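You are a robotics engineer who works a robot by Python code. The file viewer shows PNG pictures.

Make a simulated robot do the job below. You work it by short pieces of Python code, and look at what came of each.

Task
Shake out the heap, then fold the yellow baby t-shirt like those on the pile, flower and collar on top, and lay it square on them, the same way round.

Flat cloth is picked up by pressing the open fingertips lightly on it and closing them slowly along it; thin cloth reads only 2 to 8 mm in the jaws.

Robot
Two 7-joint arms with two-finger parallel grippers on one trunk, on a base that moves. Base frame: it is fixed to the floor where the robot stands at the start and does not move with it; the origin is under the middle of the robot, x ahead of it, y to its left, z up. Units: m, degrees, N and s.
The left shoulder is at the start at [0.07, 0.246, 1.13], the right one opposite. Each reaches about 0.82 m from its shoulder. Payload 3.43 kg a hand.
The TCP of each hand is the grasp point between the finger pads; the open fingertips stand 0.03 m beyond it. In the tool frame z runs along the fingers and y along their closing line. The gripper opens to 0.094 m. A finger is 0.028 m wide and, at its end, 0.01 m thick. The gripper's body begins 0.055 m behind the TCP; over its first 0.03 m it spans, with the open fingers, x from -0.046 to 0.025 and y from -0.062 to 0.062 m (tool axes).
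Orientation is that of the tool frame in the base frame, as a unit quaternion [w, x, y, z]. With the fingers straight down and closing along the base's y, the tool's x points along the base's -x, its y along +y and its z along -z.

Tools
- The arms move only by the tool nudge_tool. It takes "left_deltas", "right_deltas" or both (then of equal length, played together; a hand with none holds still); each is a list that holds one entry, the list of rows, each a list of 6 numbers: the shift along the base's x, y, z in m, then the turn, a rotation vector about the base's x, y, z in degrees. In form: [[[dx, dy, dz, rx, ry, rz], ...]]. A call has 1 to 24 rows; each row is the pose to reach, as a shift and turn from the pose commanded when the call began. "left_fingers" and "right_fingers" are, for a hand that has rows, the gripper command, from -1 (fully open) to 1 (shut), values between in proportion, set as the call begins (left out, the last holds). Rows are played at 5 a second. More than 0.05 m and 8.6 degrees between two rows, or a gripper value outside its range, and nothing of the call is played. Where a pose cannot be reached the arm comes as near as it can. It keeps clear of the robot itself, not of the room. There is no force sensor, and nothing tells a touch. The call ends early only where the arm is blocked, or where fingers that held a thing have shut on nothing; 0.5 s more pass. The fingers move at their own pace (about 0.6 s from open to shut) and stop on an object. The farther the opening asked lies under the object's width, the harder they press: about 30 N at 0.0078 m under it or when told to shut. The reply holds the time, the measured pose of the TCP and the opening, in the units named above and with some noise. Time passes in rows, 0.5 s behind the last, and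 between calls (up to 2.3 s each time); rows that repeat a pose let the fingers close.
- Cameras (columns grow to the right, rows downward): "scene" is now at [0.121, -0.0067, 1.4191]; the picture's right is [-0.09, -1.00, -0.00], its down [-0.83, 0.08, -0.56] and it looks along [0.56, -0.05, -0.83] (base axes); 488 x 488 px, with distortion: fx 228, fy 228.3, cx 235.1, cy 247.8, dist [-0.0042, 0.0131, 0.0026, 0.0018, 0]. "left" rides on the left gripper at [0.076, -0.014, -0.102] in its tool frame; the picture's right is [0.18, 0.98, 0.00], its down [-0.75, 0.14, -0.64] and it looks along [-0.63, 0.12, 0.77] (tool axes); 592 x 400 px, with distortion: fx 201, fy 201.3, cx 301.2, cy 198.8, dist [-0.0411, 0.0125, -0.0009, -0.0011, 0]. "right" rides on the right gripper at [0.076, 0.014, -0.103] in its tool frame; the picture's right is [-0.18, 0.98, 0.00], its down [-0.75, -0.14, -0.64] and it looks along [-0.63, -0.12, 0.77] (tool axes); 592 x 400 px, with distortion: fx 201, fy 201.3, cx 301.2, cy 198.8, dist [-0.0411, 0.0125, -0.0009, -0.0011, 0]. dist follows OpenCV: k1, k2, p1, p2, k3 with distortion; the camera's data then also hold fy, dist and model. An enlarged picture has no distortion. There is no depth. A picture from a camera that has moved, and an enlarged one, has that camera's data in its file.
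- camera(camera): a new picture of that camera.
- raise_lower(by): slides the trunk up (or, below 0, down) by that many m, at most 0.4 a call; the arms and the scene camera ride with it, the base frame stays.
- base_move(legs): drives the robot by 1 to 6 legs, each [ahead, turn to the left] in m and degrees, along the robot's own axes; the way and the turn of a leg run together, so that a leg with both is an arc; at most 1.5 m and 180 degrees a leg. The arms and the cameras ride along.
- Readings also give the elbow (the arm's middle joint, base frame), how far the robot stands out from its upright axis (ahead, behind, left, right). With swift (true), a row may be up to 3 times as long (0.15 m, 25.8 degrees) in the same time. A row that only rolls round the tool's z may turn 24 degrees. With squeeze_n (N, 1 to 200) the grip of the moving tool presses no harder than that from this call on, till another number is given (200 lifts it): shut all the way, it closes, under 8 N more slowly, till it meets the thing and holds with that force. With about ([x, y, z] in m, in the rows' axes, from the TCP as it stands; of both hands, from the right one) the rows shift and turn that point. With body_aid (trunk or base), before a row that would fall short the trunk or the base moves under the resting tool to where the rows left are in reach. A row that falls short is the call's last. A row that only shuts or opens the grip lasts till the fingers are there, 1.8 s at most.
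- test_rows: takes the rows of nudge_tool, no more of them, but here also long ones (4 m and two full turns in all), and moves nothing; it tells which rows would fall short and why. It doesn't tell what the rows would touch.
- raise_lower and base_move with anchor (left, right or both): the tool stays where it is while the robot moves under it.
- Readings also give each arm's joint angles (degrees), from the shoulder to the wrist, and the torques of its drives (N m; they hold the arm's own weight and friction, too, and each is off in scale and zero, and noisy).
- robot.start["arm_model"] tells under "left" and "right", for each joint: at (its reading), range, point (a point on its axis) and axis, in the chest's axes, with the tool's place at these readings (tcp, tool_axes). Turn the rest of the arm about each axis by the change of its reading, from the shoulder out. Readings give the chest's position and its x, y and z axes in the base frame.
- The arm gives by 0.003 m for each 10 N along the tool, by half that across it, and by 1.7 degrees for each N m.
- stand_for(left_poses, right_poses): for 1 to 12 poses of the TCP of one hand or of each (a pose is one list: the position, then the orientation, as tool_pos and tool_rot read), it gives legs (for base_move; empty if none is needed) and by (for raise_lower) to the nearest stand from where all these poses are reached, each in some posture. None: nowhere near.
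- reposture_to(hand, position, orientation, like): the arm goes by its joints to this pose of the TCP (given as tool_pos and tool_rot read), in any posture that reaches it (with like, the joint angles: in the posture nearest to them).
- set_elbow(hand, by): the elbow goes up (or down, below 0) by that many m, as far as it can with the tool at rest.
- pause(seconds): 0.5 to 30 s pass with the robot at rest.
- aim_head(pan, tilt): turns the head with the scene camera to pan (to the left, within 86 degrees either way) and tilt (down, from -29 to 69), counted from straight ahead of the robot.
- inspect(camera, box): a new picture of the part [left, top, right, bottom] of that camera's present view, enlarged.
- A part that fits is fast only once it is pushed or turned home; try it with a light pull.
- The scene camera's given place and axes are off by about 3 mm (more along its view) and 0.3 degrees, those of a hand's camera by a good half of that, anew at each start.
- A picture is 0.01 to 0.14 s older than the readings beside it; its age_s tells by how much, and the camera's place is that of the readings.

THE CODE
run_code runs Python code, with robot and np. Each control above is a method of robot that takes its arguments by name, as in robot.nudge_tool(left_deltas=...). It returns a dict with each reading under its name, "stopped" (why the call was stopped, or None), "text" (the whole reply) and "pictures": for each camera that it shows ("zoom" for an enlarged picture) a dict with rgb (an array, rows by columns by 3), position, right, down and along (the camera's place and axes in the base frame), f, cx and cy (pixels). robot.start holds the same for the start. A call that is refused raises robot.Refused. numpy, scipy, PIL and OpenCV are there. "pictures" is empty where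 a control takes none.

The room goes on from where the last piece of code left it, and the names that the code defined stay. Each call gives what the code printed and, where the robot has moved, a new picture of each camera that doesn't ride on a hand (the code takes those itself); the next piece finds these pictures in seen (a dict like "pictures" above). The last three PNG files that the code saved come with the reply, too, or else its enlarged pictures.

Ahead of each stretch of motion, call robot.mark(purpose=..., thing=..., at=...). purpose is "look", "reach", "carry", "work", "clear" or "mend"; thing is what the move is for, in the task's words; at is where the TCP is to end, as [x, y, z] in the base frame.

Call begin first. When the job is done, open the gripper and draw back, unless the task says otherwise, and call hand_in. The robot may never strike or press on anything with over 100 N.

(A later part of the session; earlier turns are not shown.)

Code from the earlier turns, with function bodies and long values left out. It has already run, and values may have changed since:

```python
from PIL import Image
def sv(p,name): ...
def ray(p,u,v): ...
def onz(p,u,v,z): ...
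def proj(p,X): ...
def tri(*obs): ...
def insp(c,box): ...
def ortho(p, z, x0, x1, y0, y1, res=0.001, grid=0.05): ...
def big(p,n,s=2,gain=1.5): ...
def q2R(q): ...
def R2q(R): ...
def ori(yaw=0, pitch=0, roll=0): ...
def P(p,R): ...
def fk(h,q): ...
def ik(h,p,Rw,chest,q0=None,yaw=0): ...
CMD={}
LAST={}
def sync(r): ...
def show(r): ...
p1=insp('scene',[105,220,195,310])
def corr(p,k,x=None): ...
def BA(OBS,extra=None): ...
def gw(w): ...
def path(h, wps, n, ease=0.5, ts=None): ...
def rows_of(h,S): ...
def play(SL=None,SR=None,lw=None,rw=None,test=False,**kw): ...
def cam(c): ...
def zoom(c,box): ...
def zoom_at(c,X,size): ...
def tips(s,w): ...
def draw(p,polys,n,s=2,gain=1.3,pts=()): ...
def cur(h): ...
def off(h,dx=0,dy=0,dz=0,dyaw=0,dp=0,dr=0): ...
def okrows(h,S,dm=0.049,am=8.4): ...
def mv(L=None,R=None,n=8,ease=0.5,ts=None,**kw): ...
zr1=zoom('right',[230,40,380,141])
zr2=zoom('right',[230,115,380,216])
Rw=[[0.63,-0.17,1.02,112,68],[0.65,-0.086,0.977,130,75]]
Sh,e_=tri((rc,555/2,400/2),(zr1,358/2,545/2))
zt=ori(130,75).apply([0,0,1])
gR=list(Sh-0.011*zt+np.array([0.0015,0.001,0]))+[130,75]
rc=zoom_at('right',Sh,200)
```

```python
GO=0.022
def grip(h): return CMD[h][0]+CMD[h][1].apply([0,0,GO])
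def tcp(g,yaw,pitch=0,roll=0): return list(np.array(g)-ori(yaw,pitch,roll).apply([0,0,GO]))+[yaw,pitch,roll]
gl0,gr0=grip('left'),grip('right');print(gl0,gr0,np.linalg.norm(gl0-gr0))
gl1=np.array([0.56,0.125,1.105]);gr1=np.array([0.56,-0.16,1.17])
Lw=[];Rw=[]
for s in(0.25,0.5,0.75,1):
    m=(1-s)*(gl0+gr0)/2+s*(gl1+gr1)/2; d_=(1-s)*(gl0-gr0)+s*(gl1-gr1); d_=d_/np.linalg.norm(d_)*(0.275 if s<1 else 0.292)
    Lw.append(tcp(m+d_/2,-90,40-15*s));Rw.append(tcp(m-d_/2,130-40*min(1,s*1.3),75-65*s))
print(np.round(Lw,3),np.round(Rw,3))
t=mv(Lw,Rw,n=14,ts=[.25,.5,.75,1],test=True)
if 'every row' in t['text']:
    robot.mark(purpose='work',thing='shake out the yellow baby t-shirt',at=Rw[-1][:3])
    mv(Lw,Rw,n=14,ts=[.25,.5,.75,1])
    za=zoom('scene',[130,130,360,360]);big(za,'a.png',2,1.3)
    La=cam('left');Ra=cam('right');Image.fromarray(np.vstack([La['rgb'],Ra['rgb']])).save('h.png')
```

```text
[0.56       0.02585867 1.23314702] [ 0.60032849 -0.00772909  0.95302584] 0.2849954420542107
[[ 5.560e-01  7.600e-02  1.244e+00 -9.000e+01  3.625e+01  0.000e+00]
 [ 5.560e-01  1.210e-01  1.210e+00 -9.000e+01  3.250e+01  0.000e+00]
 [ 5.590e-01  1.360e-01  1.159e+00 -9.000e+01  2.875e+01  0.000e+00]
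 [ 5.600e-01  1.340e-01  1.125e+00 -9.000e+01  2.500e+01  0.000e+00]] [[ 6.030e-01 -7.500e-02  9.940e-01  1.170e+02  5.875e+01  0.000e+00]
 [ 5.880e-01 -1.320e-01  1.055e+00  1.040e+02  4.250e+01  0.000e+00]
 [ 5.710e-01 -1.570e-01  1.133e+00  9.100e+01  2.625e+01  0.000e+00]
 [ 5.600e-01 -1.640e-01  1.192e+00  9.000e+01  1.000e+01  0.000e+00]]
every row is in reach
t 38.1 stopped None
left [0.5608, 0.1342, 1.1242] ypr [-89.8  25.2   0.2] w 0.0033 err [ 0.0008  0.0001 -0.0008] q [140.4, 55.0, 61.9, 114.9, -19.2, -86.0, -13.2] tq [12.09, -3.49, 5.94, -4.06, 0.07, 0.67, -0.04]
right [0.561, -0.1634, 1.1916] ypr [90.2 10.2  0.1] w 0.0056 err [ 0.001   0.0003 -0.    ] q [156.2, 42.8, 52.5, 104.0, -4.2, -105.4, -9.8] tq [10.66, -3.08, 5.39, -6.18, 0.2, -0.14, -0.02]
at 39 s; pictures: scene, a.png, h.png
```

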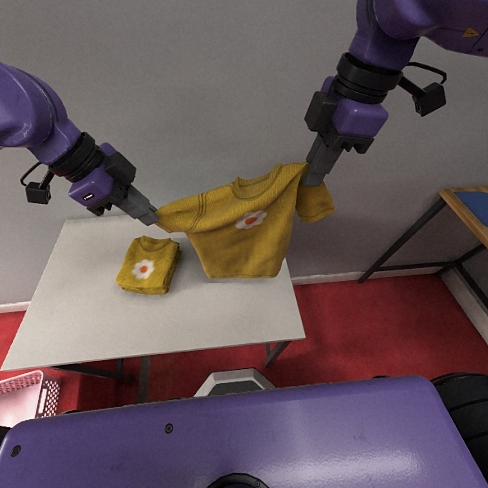

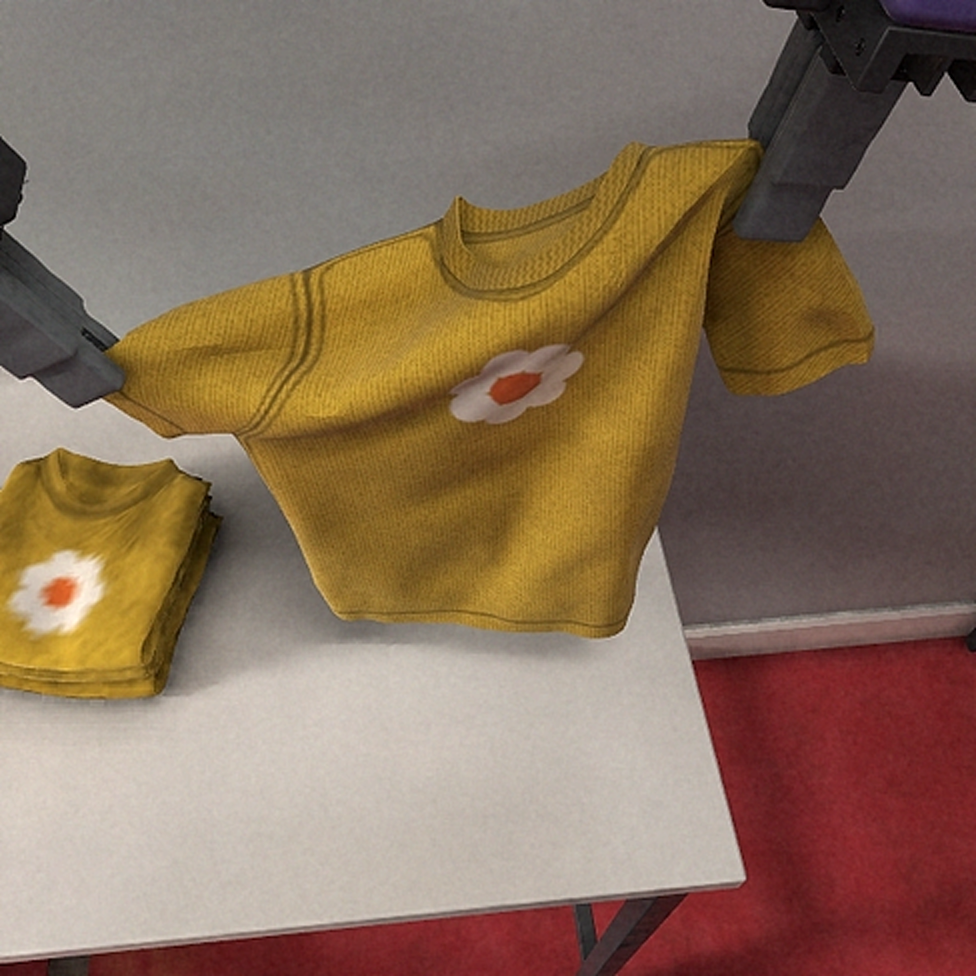

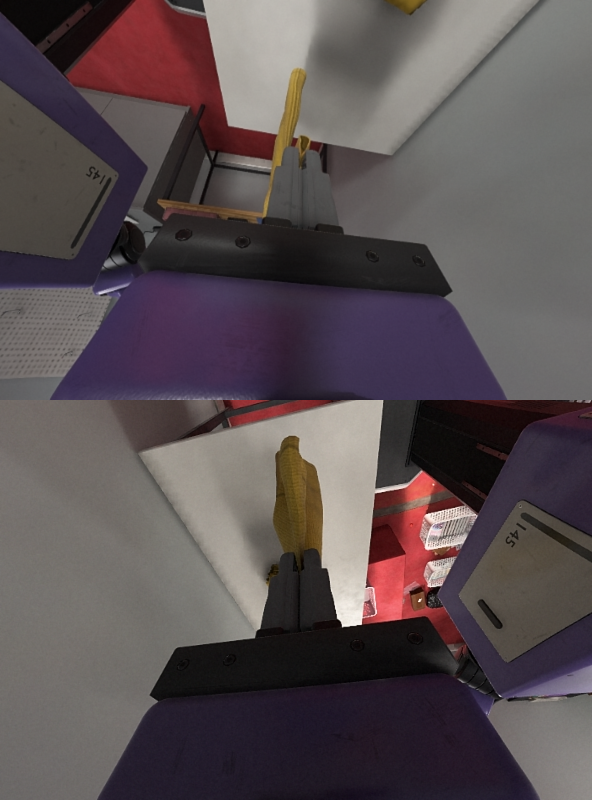

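```python
def onx(p,u,v,x):
    o,r=ray(p,u,v);return o+r*(x-o[0])/r[0]
for nm,uv in dict(hemL=(338,617),hemR=(618,637),pitL=(238,434),shL=(308,268),neckL=(459,197),neckR=(632,143),shR=(757,143),flower=(516,387),slvR_top=(873,362),slvR_un=(728,393),slvL_un=(165,437),slvL_top=(105,355),pitR=(705,325)).items():
    print(nm,[onx(za,uv[0]/2,uv[1]/2,x).round(3) for x in(0.55,0.56,0.57)])
zl=zoom('left',[230,50,380,151]);big(zl,'a.png',1.5,1.4)
print(tri((za,169,308.5),(La,298,69)))
```

```text
hemL [array([0.55 , 0.039, 0.876]), array([0.56 , 0.04 , 0.857]), array([0.57 , 0.042, 0.838])]
hemR [array([ 0.55 , -0.148,  0.81 ]), array([ 0.56 , -0.153,  0.789]), array([ 0.57 , -0.158,  0.767])]
pitL [array([0.55 , 0.066, 1.064]), array([0.56 , 0.069, 1.052]), array([0.57 , 0.071, 1.04 ])]
shL [array([0.55 , 0.022, 1.161]), array([0.56 , 0.023, 1.152]), array([0.57 , 0.024, 1.144])]
neckL [array([ 0.55 , -0.036,  1.19 ]), array([ 0.56 , -0.037,  1.182]), array([ 0.57 , -0.038,  1.174])]
neckR [array([ 0.55 , -0.097,  1.208]), array([ 0.56, -0.1 ,  1.2 ]), array([ 0.57 , -0.103,  1.193])]
shR [array([ 0.55 , -0.142,  1.204]), array([ 0.56 , -0.147,  1.197]), array([ 0.57 , -0.152,  1.19 ])]
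flower [array([ 0.55 , -0.063,  1.083]), array([ 0.56 , -0.065,  1.071]), array([ 0.57 , -0.067,  1.059])]
slvR_top [array([ 0.55 , -0.23 ,  1.081]), array([ 0.56 , -0.238,  1.069]), array([ 0.57 , -0.246,  1.057])]
slvR_un [array([ 0.55 , -0.165,  1.066]), array([ 0.56 , -0.17 ,  1.054]), array([ 0.57 , -0.176,  1.042])]
slvL_un [array([0.55 , 0.099, 1.066]), array([0.56 , 0.103, 1.054]), array([0.57 , 0.107, 1.042])]
slvL_top [array([0.55 , 0.11 , 1.123]), array([0.56 , 0.114, 1.112]), array([0.57 , 0.118, 1.102])]
pitR [array([ 0.55 , -0.143,  1.114]), array([ 0.56 , -0.148,  1.103]), array([ 0.57 , -0.153,  1.093])]
(array([0.55520612, 0.04169684, 0.86014694]), [0.0031, 0.0031])
at 40 s; pictures: a.png
```

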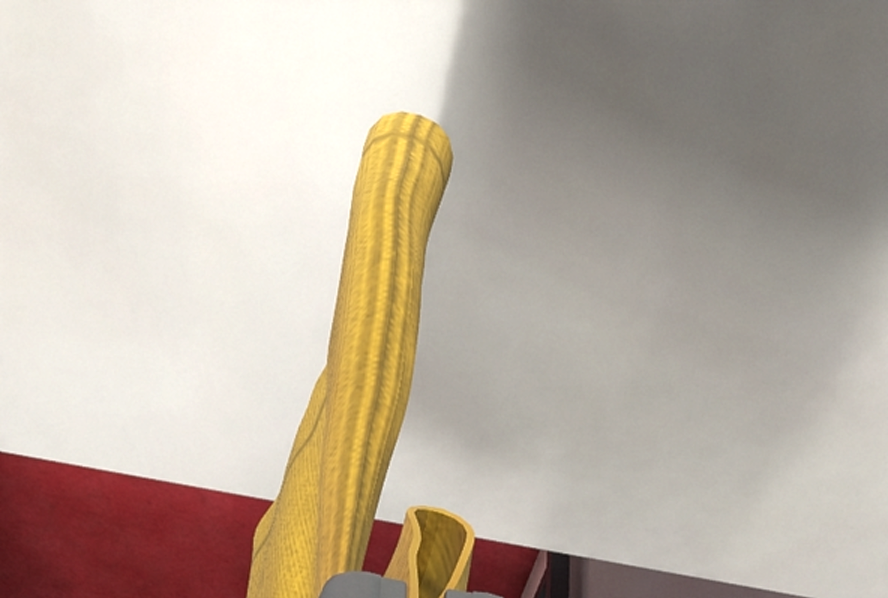

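```python
cp1=corr(p1,'s')
for uv,z in(((678,797),0.78),((835,345),0.79),((808,258),0.82),((795,265),0.826),((640,720),0.826),((125,665),0.826),((313,208),0.826)):print(uv,onz(cp1,uv[0]/2,uv[1]/2,z).round(3))
GR=[([0.70,-0.155,1.16],90,10,-8),([0.785,-0.15,1.125],90,10,-15),([0.70,-0.146,1.02],90,10,-22),([0.60,-0.141,0.917],90,10,-30),([0.525,-0.137,0.845],90,8,-30),([0.478,-0.134,0.808],90,5,-30),([0.448,-0.132,0.798],90,5,-30)]
GL=[([0.70,0.125,1.095],-90,22,8),([0.785,0.127,1.058],-90,20,15),([0.712,0.129,0.955],-90,18,22),([0.634,0.132,0.878],-90,15,30),([0.575,0.134,0.855],-90,10,30),([0.535,0.137,0.825],-90,6,30),([0.513,0.14,0.798],-90,5,30)]
Lw=[tcp(*g) for g in GL];Rw=[tcp(*g) for g in GR]
ts=[0.15,0.30,0.47,0.64,0.78,0.90,1]
t=mv(Lw,Rw,n=24,ts=ts,ease=0.2,test=True)
```

```text
(678, 797) [0.55  0.173 0.78 ]
(835, 345) [0.69  0.133 0.79 ]
(808, 258) [0.701 0.135 0.82 ]
(795, 265) [0.695 0.137 0.826]
(640, 720) [0.552 0.171 0.826]
(125, 665) [0.582 0.309 0.826]
(313, 208) [0.73  0.282 0.826]
right hand would fall short: row 18, 19, 20, 21, 22, 23, 24 (row 18: joint 4 at its end (1 is at the shoulder); short by 0.007 m and 0.0 degrees; the last pose is in reach with the trunk moved by 0.05 m; with body_aid the robot looks for a place from which the rows are in reach)
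at 40 s; pictures: scene
```

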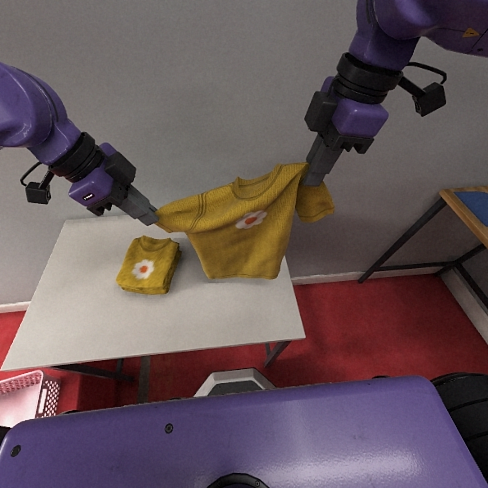

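```python
GR=[([0.70,-0.155,1.16],90,10,-8),([0.785,-0.15,1.125],90,10,-15),([0.70,-0.146,1.02],90,8,-20),([0.60,-0.141,0.917],90,5,-22),([0.525,-0.137,0.845],90,2,-18),([0.478,-0.134,0.808],90,0,-13),([0.448,-0.132,0.797],90,0,-10)]
GL=[([0.70,0.125,1.095],-90,22,8),([0.785,0.127,1.058],-90,20,15),([0.712,0.129,0.955],-90,18,20),([0.634,0.132,0.878],-90,14,24),([0.575,0.134,0.855],-90,8,24),([0.535,0.137,0.825],-90,3,22),([0.513,0.14,0.798],-90,0,20)]
Lw=[tcp(*g) for g in GL];Rw=[tcp(*g) for g in GR]
t=mv(Lw,Rw,n=24,ts=ts,ease=0.2,test=True)
if 'every row' in t['text']:
    robot.mark(purpose='carry',thing='lay the yellow baby t-shirt flat, face down',at=Rw[-1][:3])
    mv(Lw,Rw,n=24,ts=ts,ease=0.2)
    za=zoom('scene',[150,200,330,380]);big(za,'a.png',2,1.3)
    La=cam('left');Ra=cam('right');Image.fromarray(np.vstack([La['rgb'],Ra['rgb']])).save('h.png')
```

```text
every row is in reach
t 45.3 stopped None
left [0.506, 0.1393, 0.8187] ypr [-89.7  -0.1  20. ] w 0.0033 err [ 0.0005 -0.0007  0.    ] q [118.0, 31.1, 36.2, 137.1, -109.4, -62.1, 42.0] tq [12.1, -1.41, 3.62, -0.49, -0.33, 0.07, -0.13]
right [0.4448, -0.1323, 0.818] ypr [ 90.    0.2 -10.1] w 0.0056 err [ 0.0006 -0.0003 -0.0007] q [125.1, 21.6, 32.6, 142.1, -102.3, -50.3, 42.7] tq [9.99, 0.2, 3.11, -0.01, -0.07, -0.2, -0.12]
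at 46 s; pictures: scene, a.png, h.png
```

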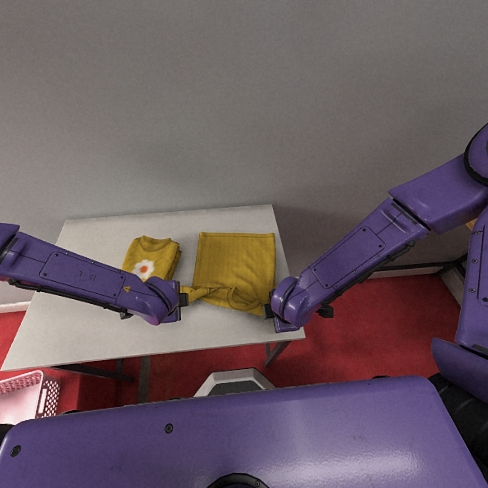

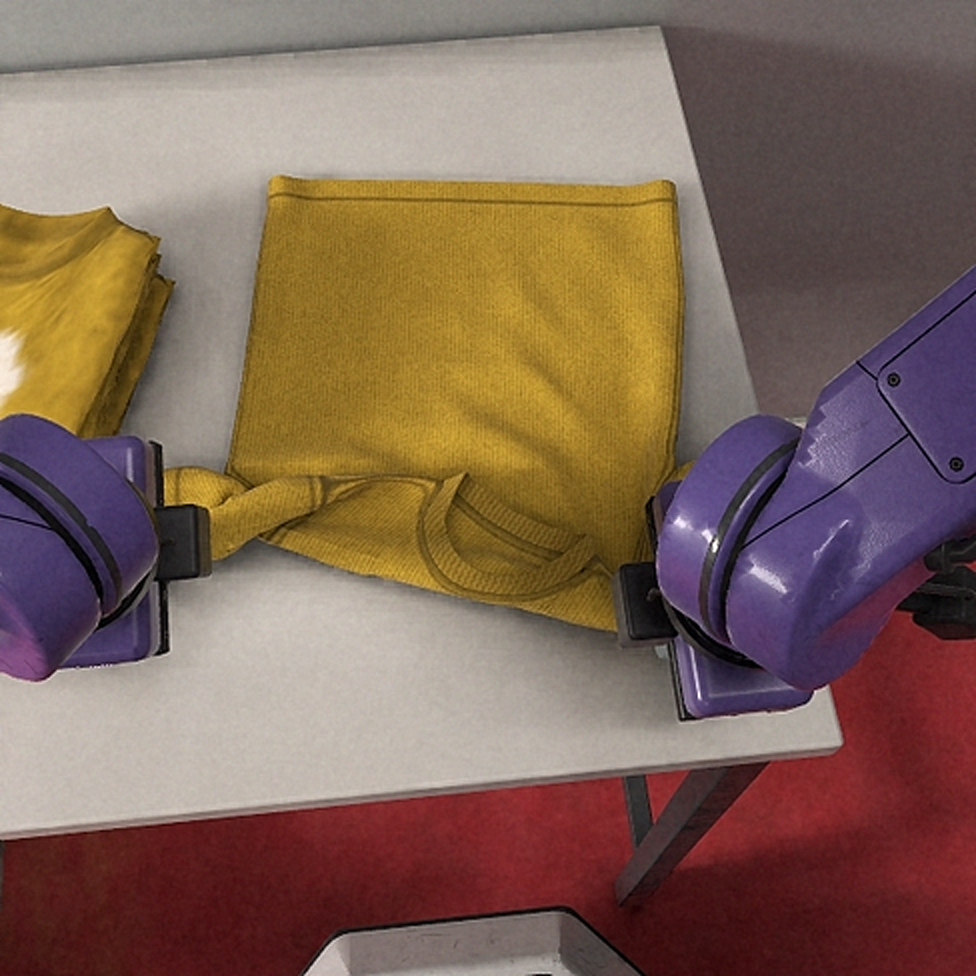

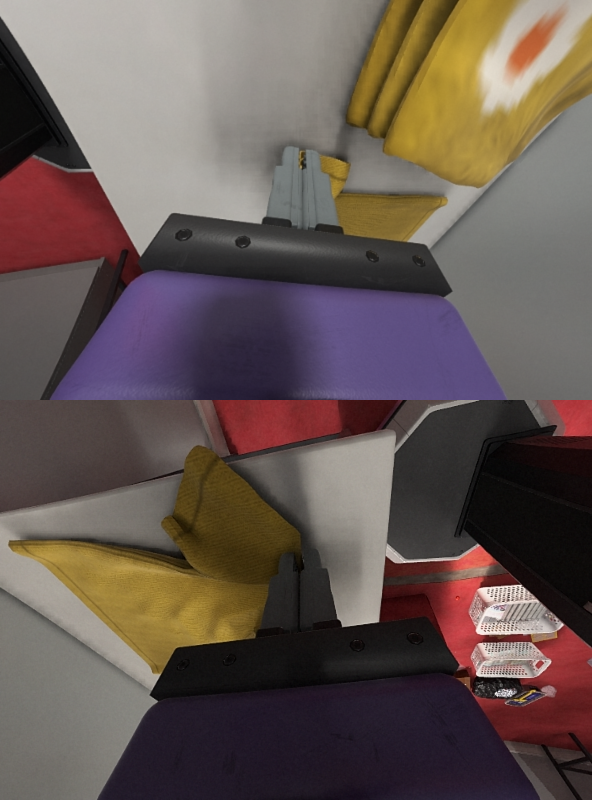

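```python
robot.mark(purpose='clear',thing='yellow baby t-shirt',at=[0.48,0.19,0.93])
SL=np.vstack([[cur('left')],path('left',[[0.499,0.142,0.86,-90,0,14],[0.48,0.19,0.93,-90,0,0]],7)])
SR=np.vstack([[cur('right')],path('right',[[0.443,-0.135,0.86,90,0,-5],[0.47,-0.23,0.93,90,0,0]],7)])
t=play(SL,SR,test=True)
if 'every row' in t['text']:
    play(SL,SR,lw=0.025,rw=0.025)
    za=zoom('scene',[150,200,330,380]);big(za,'a.png',2,1.3)
    La=cam('left');Ra=cam('right');Image.fromarray(np.vstack([La['rgb'],Ra['rgb']])).save('h.png')
```

```text
every row is in reach
t 48.0 stopped None
left [0.4805, 0.1894, 0.9291] ypr [-89.8   0.2  -0. ] w 0.0255 err [ 0.0005 -0.0006 -0.0009] q [142.8, 50.4, 34.9, 139.4, -55.5, -71.9, -0.3] tq [10.78, -4.2, 4.65, -3.04, 0.0, 0.19, -0.04]
right [0.471, -0.2299, 0.9293] ypr [90.   0.2  0. ] w 0.0244 err [ 0.001   0.0001 -0.0007] q [156.8, 53.3, 18.9, 142.4, -55.5, -68.9, -9.4] tq [7.92, -5.05, 4.15, -2.98, -0.09, -0.23, -0.02]
at 48 s; pictures: scene, a.png, h.png
```

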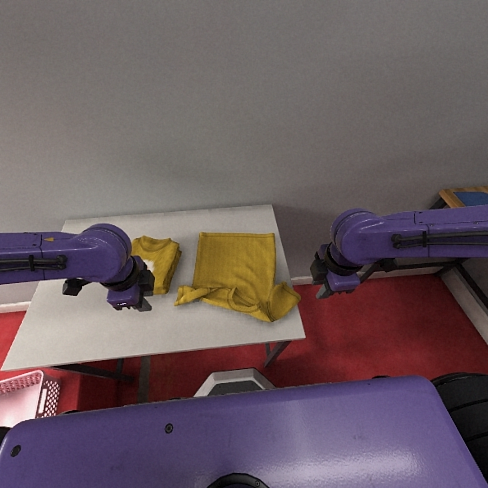

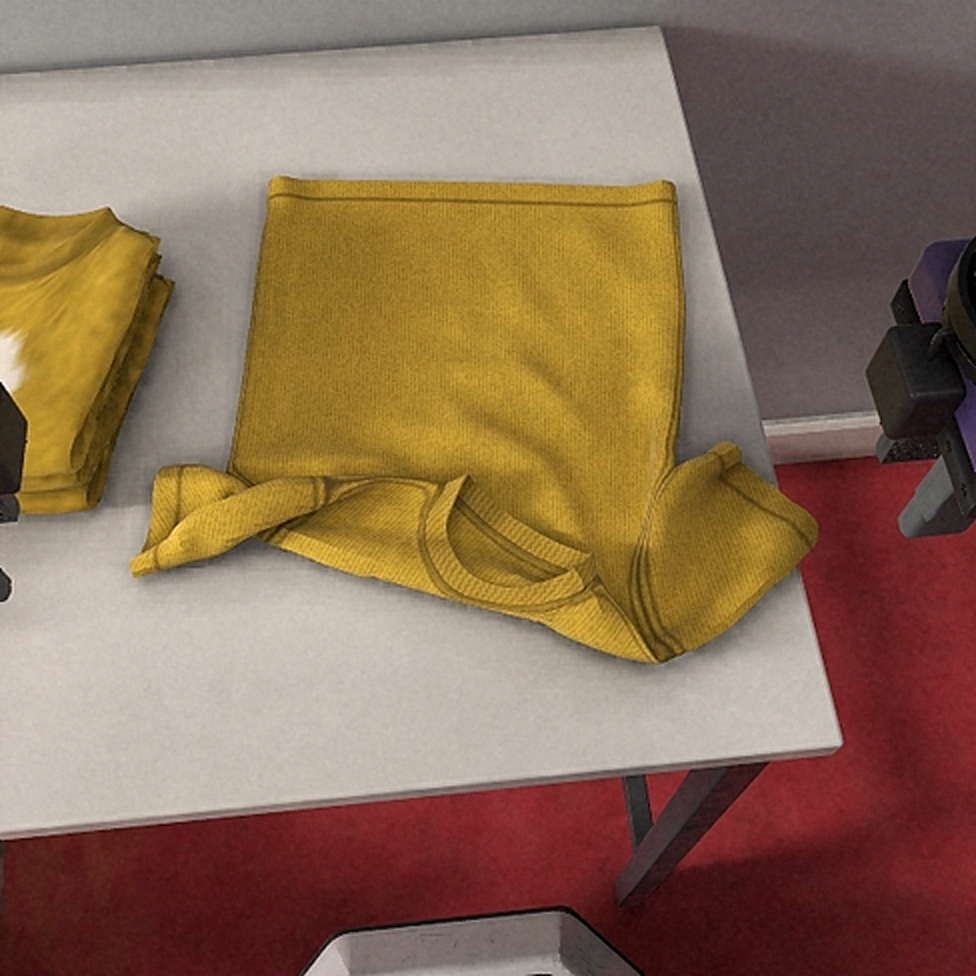

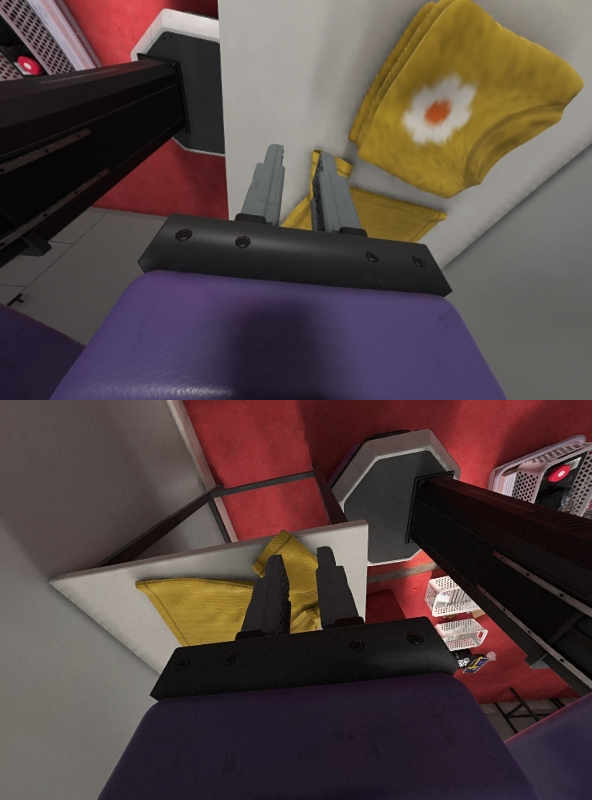

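```python
zs=zoom('scene',[170,262,260,342]);big(zs,'a.png',2,1.4)
sv({'rgb':ortho(za,0.785,0.38,0.80,-0.25,0.2,0.0005)},'b.png')
zl=zoom('left',[260,135,400,230]);zr=zoom('right',[230,160,370,255])
Image.fromarray(np.clip(np.vstack([zl['rgb'],zr['rgb']])*1.4,0,255).astype(np.uint8)).resize((888,1197)).save('c.png')
```

```text
at 48 s; pictures: a.png, b.png, c.png
```

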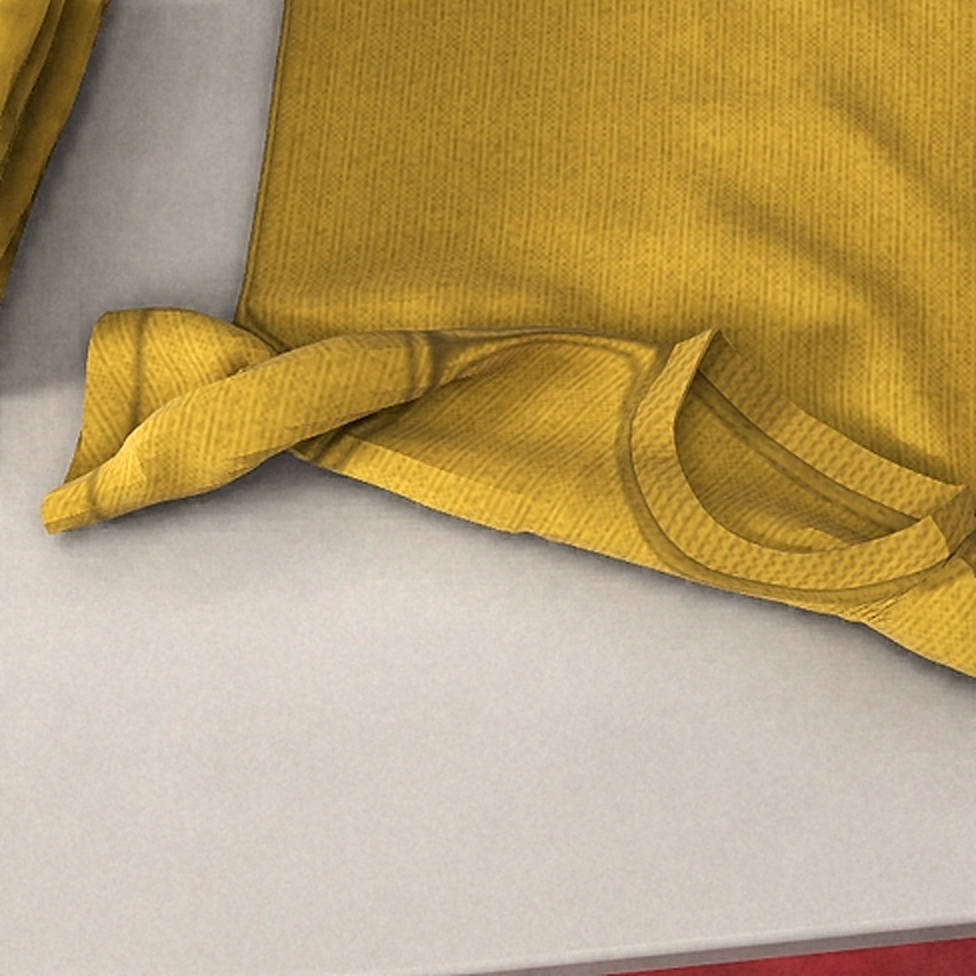

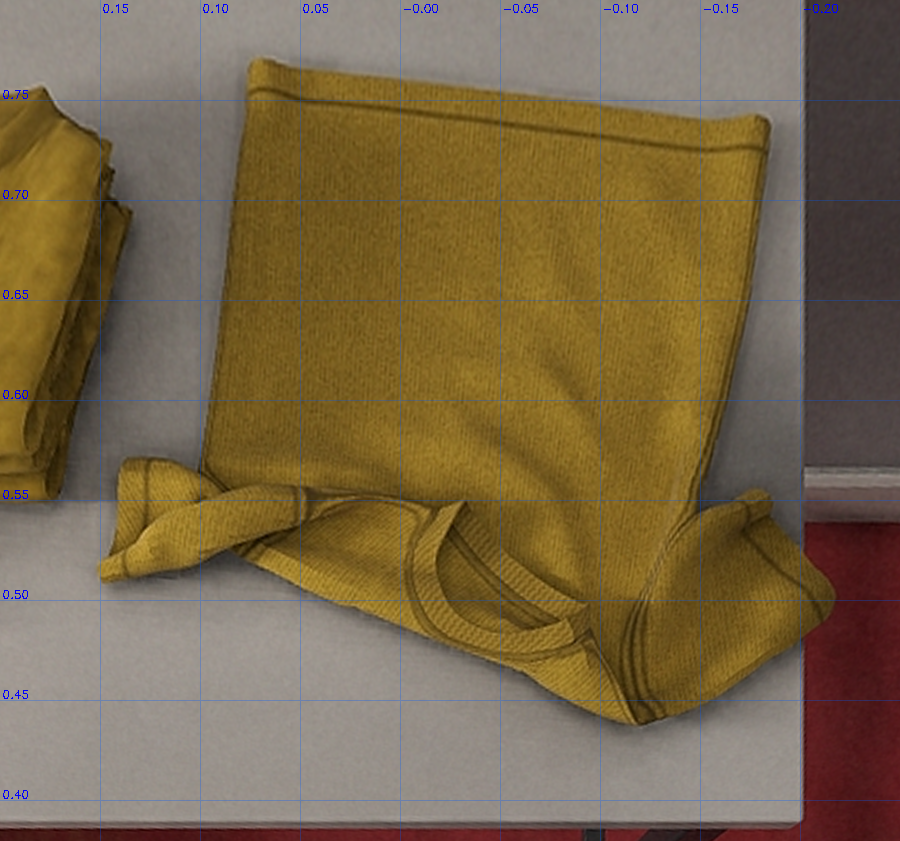

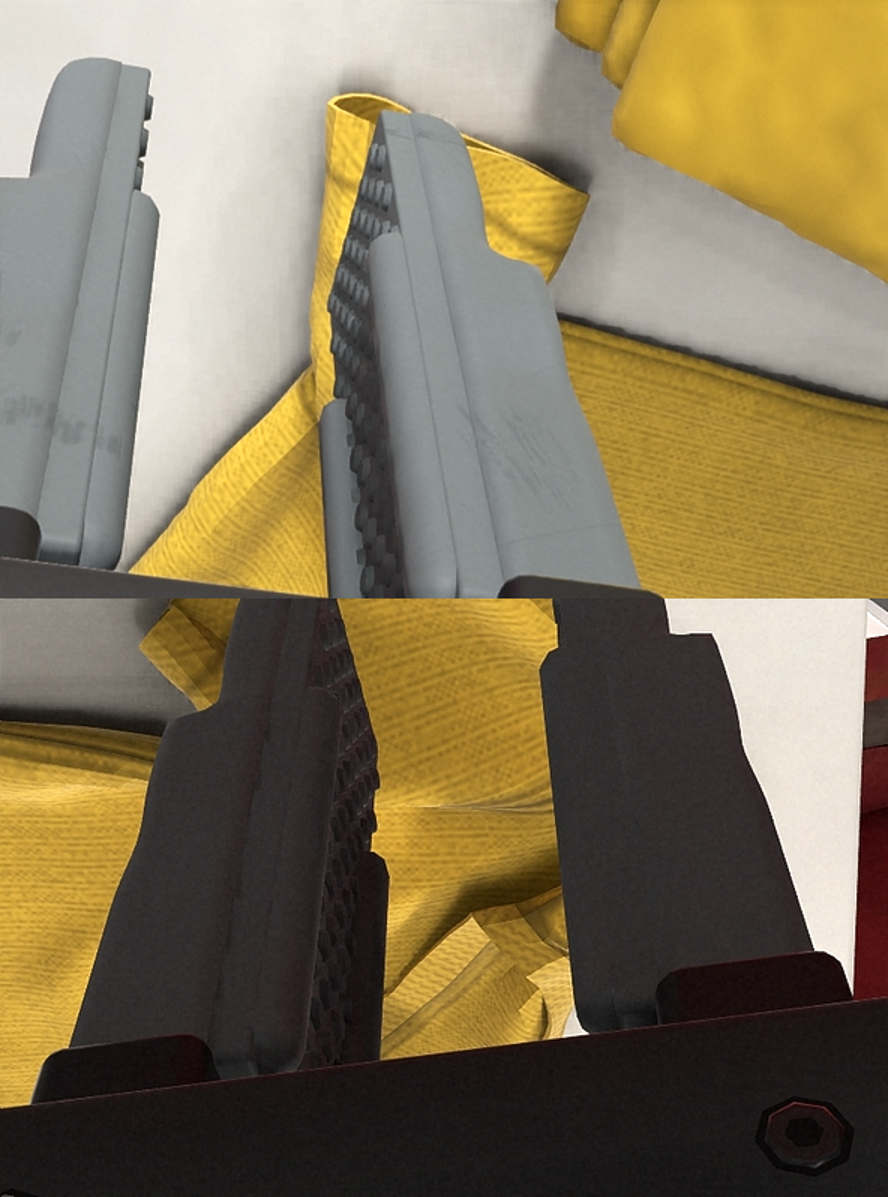

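```python
robot.mark(purpose='reach',thing='folded-back shoulder of the yellow baby t-shirt',at=[0.532,0.035,0.885])
mv([[0.532,0.035,0.885,-92,0,0]],None,n=6,lw=0.05)
la=zoom_at('left',[0.53,0.03,0.81],170);big(la,'a.png',2,1.4)
```

```text
t 49.8 stopped None
left [0.5325, 0.0348, 0.8843] ypr [-91.8  -0.2  -0. ] w 0.0503 err [ 0.0005 -0.0002 -0.0007] q [122.0, 15.5, 51.0, 114.6, -52.1, -62.6, 6.3] tq [14.28, 1.08, 4.77, -2.7, -0.14, 0.3, -0.06]
right [0.471, -0.2302, 0.9292] ypr [89.8 -0.   0. ] w 0.0244 err [ 0.001  -0.0002 -0.0008] q [156.8, 53.2, 18.9, 142.4, -55.4, -69.0, -9.2] tq [7.62, -4.07, 4.41, -2.8, 0.04, -0.15, -0.07]
at 50 s; pictures: scene, a.png
```

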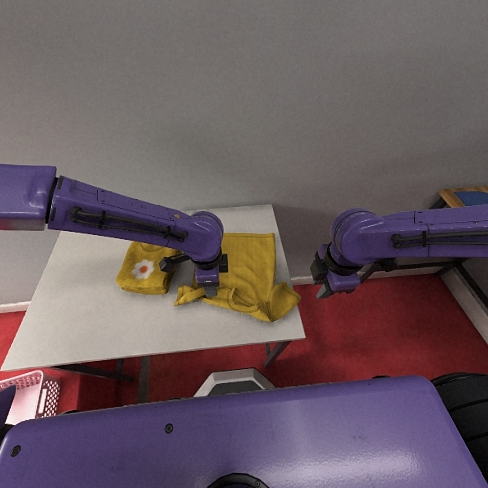

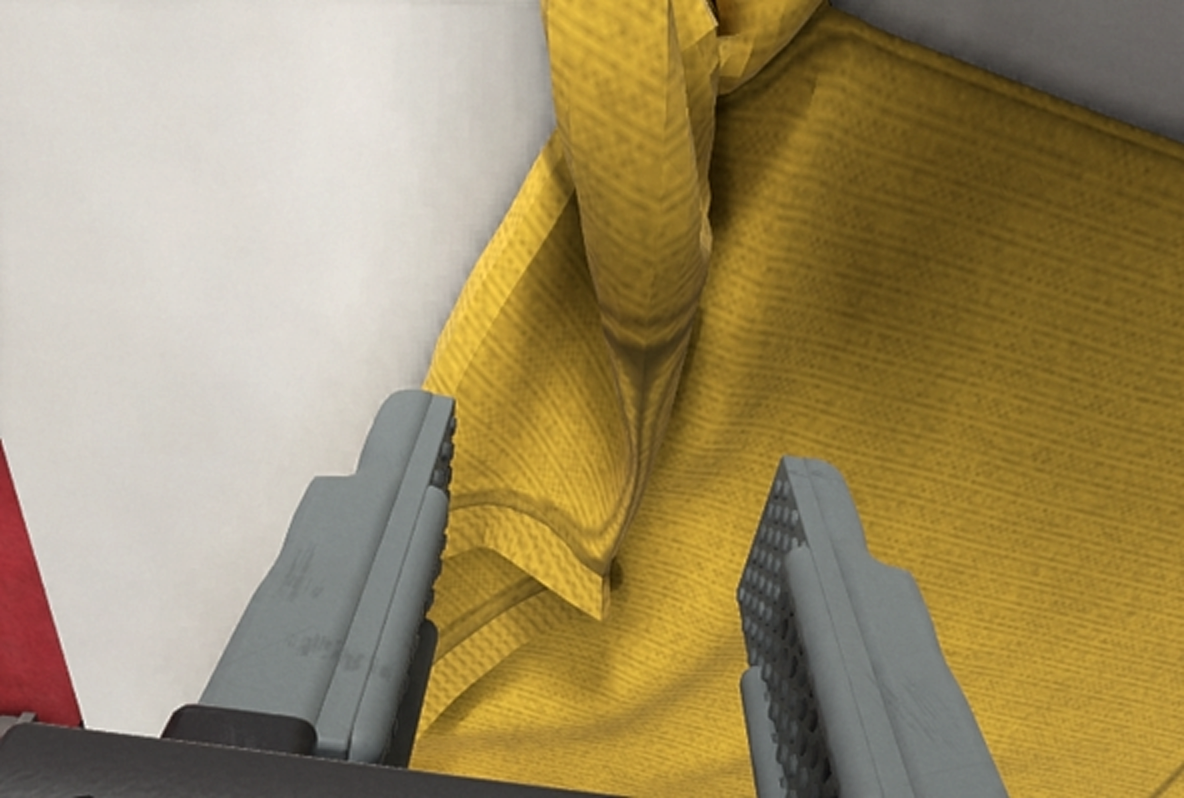

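```python
print('shoulder',tri((la,646/2,345/2),(zs,432/2,340/2)))
print('neck',tri((la,604/2,620/2),(zs,714/2,329/2)))
print('seam end',tri((la,598/2,562/2),(zs,660/2,358/2)))
print('fold/armhole',tri((la,560/2,155/2),(zs,320/2,460/2)))
print('pit',tri((la,828/2,8/2),(zs,240/2,315/2)))
```

```text
shoulder (array([0.53916586, 0.04455969, 0.81331618]), [0.0016, 0.0016])
neck (array([ 0.54142787, -0.03096074,  0.80069003]), [0.0006, 0.0006])
seam end (array([ 0.53715646, -0.0161244 ,  0.79629641]), [0.0001, 0.0001])
fold/armhole (array([0.51676138, 0.07395502, 0.79964393]), [0.0016, 0.0016])
pit (array([0.56236386, 0.09936883, 0.79043062]), [0.0018, 0.0018])
at 50 s; pictures: none, as the robot has not moved
```

```python
robot.mark(purpose='reach',thing='folded-back shoulder of the yellow baby t-shirt',at=[0.537,0.044,0.823])
mv([[0.537,0.043,0.85,-92,0,0],[0.537,0.044,0.823,-92,0,0]],None,n=5,ease=0.7,lw=0.038)
play(np.array([cur('left')]*3),None,lw=0,squeeze_n=25)
la=zoom_at('left',[0.53,0.04,0.80],170);big(la,'a.png',1.5,1.4)
```

```text
t 51.4 stopped None
left [0.5378, 0.0437, 0.8225] ypr [-91.8  -0.2  -0. ] w 0.0385 err [ 0.0008 -0.0003 -0.0005] q [114.5, 13.2, 46.3, 111.4, -61.7, -56.2, 6.7] tq [14.45, -0.07, 4.28, -2.39, -0.2, 0.38, -0.01]
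right [0.471, -0.2302, 0.9292] ypr [89.8 -0.   0. ] w 0.0244 err [ 0.001  -0.0002 -0.0008] q [156.7, 53.2, 18.9, 142.4, -55.6, -68.9, -9.2] tq [7.59, -4.69, 4.45, -2.61, 0.01, -0.21, -0.04]
t 53.0 stopped None
left [0.5378, 0.0435, 0.8222] ypr [-91.8  -0.2  -0. ] w 0.0059 err [ 0.0008 -0.0005 -0.0008] q [114.5, 13.1, 46.3, 111.3, -61.7, -56.2, 6.7] tq [15.15, -0.06, 4.85, -2.2, -0.04, 0.27, -0.04]
right [0.471, -0.2302, 0.9292] ypr [89.8  0.2  0. ] w 0.0244 err [ 0.001  -0.0002 -0.0008] q [156.7, 53.2, 18.9, 142.4, -55.6, -68.9, -9.2] tq [8.08, -4.62, 4.36, -2.59, -0.03, -0.18, -0.07]
at 53 s; pictures: scene, a.png
```

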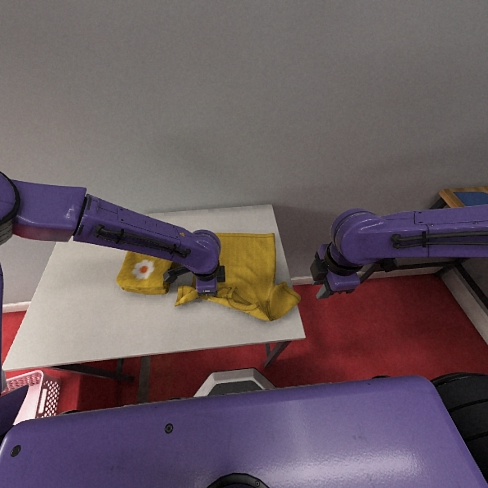

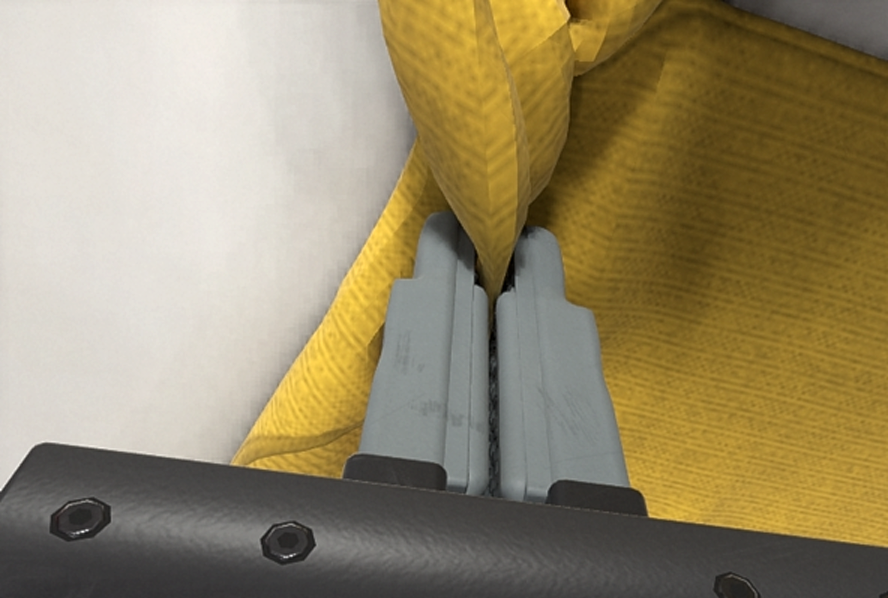

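```python
Lw=[tcp([0.522,0.054,0.826],-96,0,4),tcp([0.487,0.078,0.828],-103,0,12),tcp([0.462,0.093,0.797],-108,0,18)]
t=mv(Lw,None,n=9,test=True)
if 'every row' in t['text']:
    robot.mark(purpose='work',thing='spread the shoulder of the yellow baby t-shirt',at=Lw[-1][:3])
    mv(Lw,None,n=9)
    za=zoom('scene',[150,200,330,380]);big(za,'a.png',2,1.3)
```

```text
every row is in reach
t 55.4 stopped None
left [0.4568, 0.0946, 0.8179] ypr [-107.7    0.    17.9] w 0.0056 err [ 0.0013 -0.0005 -0.    ] q [120.6, 18.9, 36.9, 141.1, -114.0, -54.5, 38.9] tq [11.21, -0.23, 3.02, 0.09, -0.42, 0.05, -0.02]
right [0.4711, -0.2301, 0.9292] ypr [89.8  0.2  0. ] w 0.0244 err [ 0.0011 -0.0001 -0.0008] q [156.8, 53.2, 18.9, 142.4, -55.5, -69.0, -9.2] tq [7.29, -5.01, 4.34, -2.73, -0.03, -0.19, -0.06]
at 55 s; pictures: scene, a.png
```

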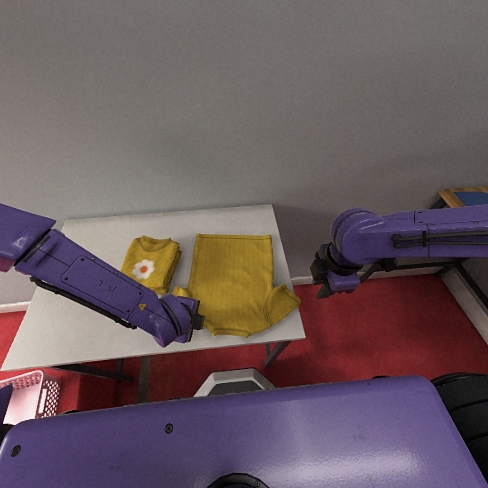

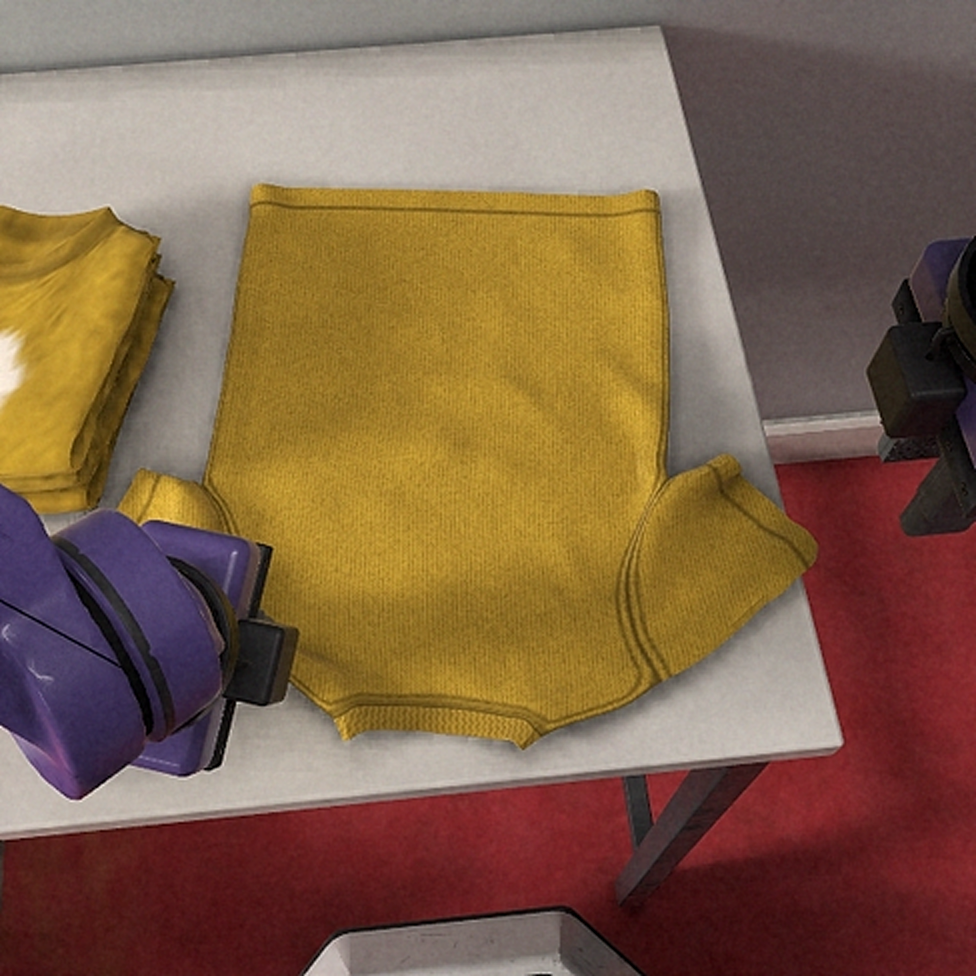

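```python
robot.mark(purpose='clear',thing='yellow baby t-shirt',at=[0.48,0.2,0.91])
SL=np.vstack([[cur('left')],path('left',[[0.452,0.10,0.855,-105,0,12],[0.48,0.20,0.91,-75,0,0]],7)])
play(SL,None,lw=0.025)
za=zoom('scene',[150,200,330,380]);big(za,'a.png',2,1.3)
sv({'rgb':ortho(za,0.785,0.38,0.80,-0.25,0.25,0.0005)},'b.png')
La=cam('left');Ra=cam('right');Image.fromarray(np.vstack([La['rgb'],Ra['rgb']])).save('h.png')
```

```text
t 57.9 stopped None
left [0.481, 0.1997, 0.9096] ypr [-74.9   0.1  -0.1] w 0.0248 err [ 0.001  -0.0003 -0.0004] q [148.2, 42.3, 24.6, 139.4, -57.1, -59.0, 7.7] tq [11.03, -3.88, 3.53, -3.0, 0.02, 0.19, -0.02]
right [0.4711, -0.2302, 0.9292] ypr [89.8  0.2  0. ] w 0.0244 err [ 0.0011 -0.0002 -0.0008] q [156.8, 53.2, 18.9, 142.4, -55.4, -69.0, -9.2] tq [7.41, -5.34, 4.75, -2.78, 0.0, -0.19, -0.01]
at 58 s; pictures: scene, a.png, b.png, h.png
```

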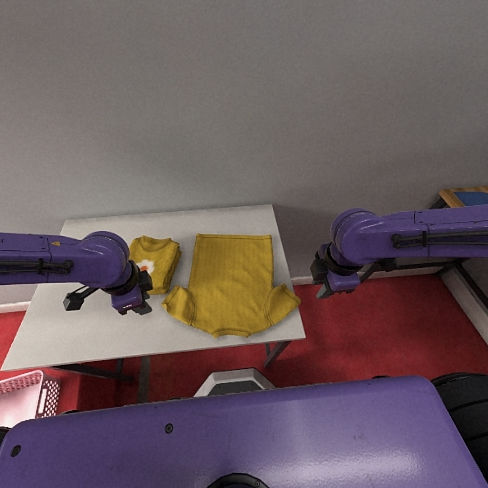

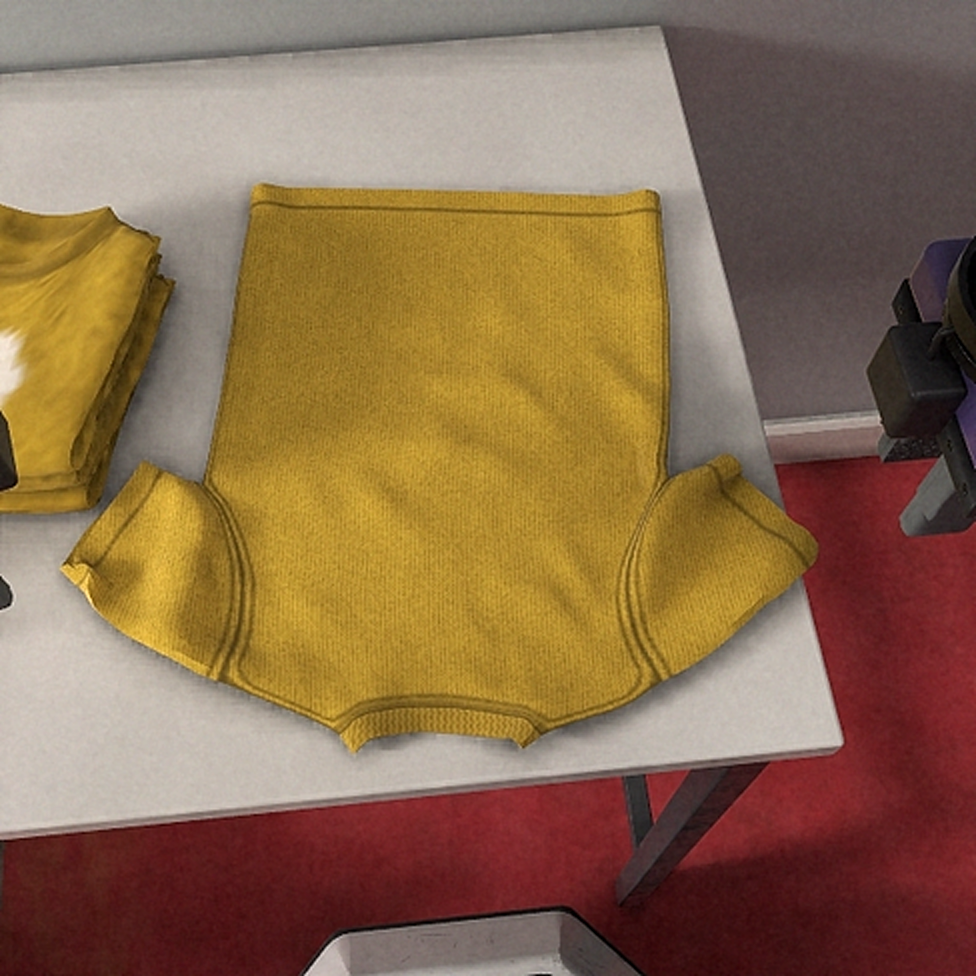

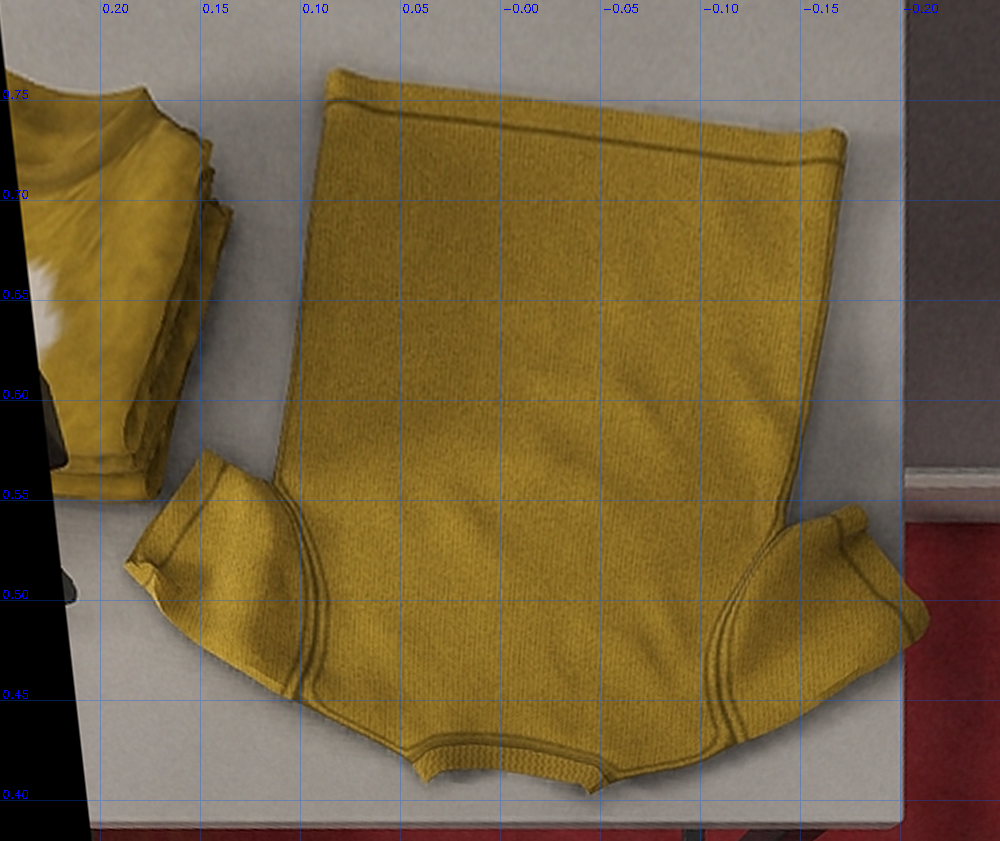

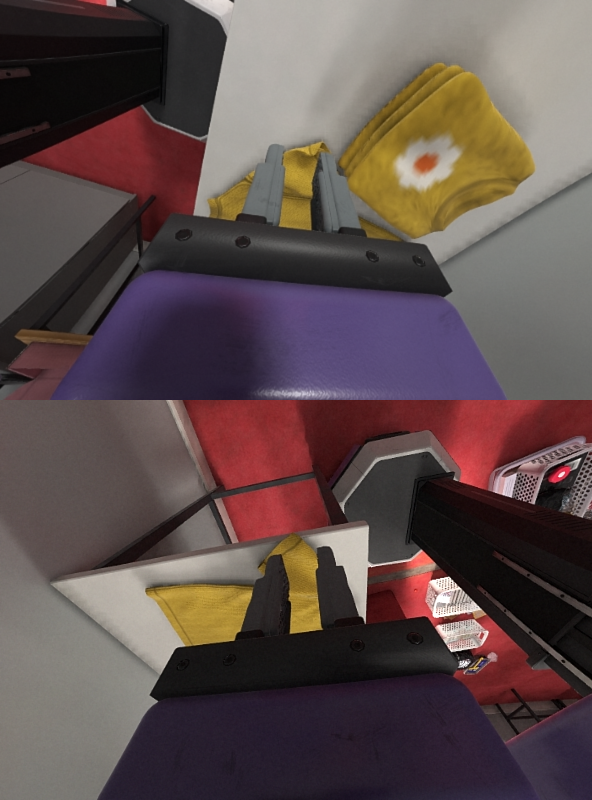

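```python
zl=zoom_at('left',[0.52,0.17,0.785],80);big(zl,'a.png',1.5,1.3)
zs=zoom('scene',[152,275,202,325]);big(zs,'b.png',1.5,1.3)
O=np.array([0.407,-0.003]);YAW=-6.5
def W(v,u,z):
    c_,s_=np.cos(np.radians(YAW)),np.sin(np.radians(YAW))
    return [O[0]+v*c_-u*s_,O[1]+v*s_+u*c_,z]
def segd(a,b,c,d):
    t=np.linspace(0,1,15)[:,None];A_=a+t*(b-a);B_=c+t*(d-c)
    return np.linalg.norm(A_[:,None]-B_[None],axis=2).min()
def armpts(h,s,q0=None):
    ch=np.array(LAST['chest position']);q,e_,a_=ik(h,s[:3],ori(*s[3:]),ch,LAST[h+'_joint angles'] if q0 is None else q0)
    p,_,pts=fk(h,q);return q,e_,np.array([pts[1],pts[3],pts[5],p])+ch
def clear(sl,sr):
    ql,el,A_=armpts('left',sl);qr,er,B_=armpts('right',sr)
    print('L',ql.round(0),round(el,1),A_[1].round(2),'R',qr.round(0),round(er,1),B_[1].round(2),'min dist',round(min(segd(A_[i],A_[i+1],B_[j],B_[j+1]) for i in range(3) for j in range(3)),3))
sl=W(0.325,0.124,0.811)+[-6.5,0,0];sr=W(0.087,0.19,0.811)+[-6.5,0,0]
print(np.round(sl,3),np.round(sr,3));clear(sl,sr)
Lw=[[0.62,0.17,0.92,-40],W(0.325,0.124,0.87)+[-6.5],sl];Rw=[[0.47,-0.05,0.92,45],W(0.087,0.19,0.87)+[-6.5],sr]
t=mv(Lw,Rw,n=20,ts=[0.4,0.85,1],test=True)
```

```text
[ 0.744  0.083  0.811 -6.5    0.     0.   ] [ 0.515  0.176  0.811 -6.5    0.     0.   ]
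L [103.   2.  36.  59. -27. -66.  48.] 0.0 [0.5  0.24 1.17] R [ 99. -21.  59.  74. -50. -71. 113.] 0.0 [ 0.47 -0.12  1.16] min dist 0.126
every row is in reach
at 58 s; pictures: scene, a.png, b.png
```

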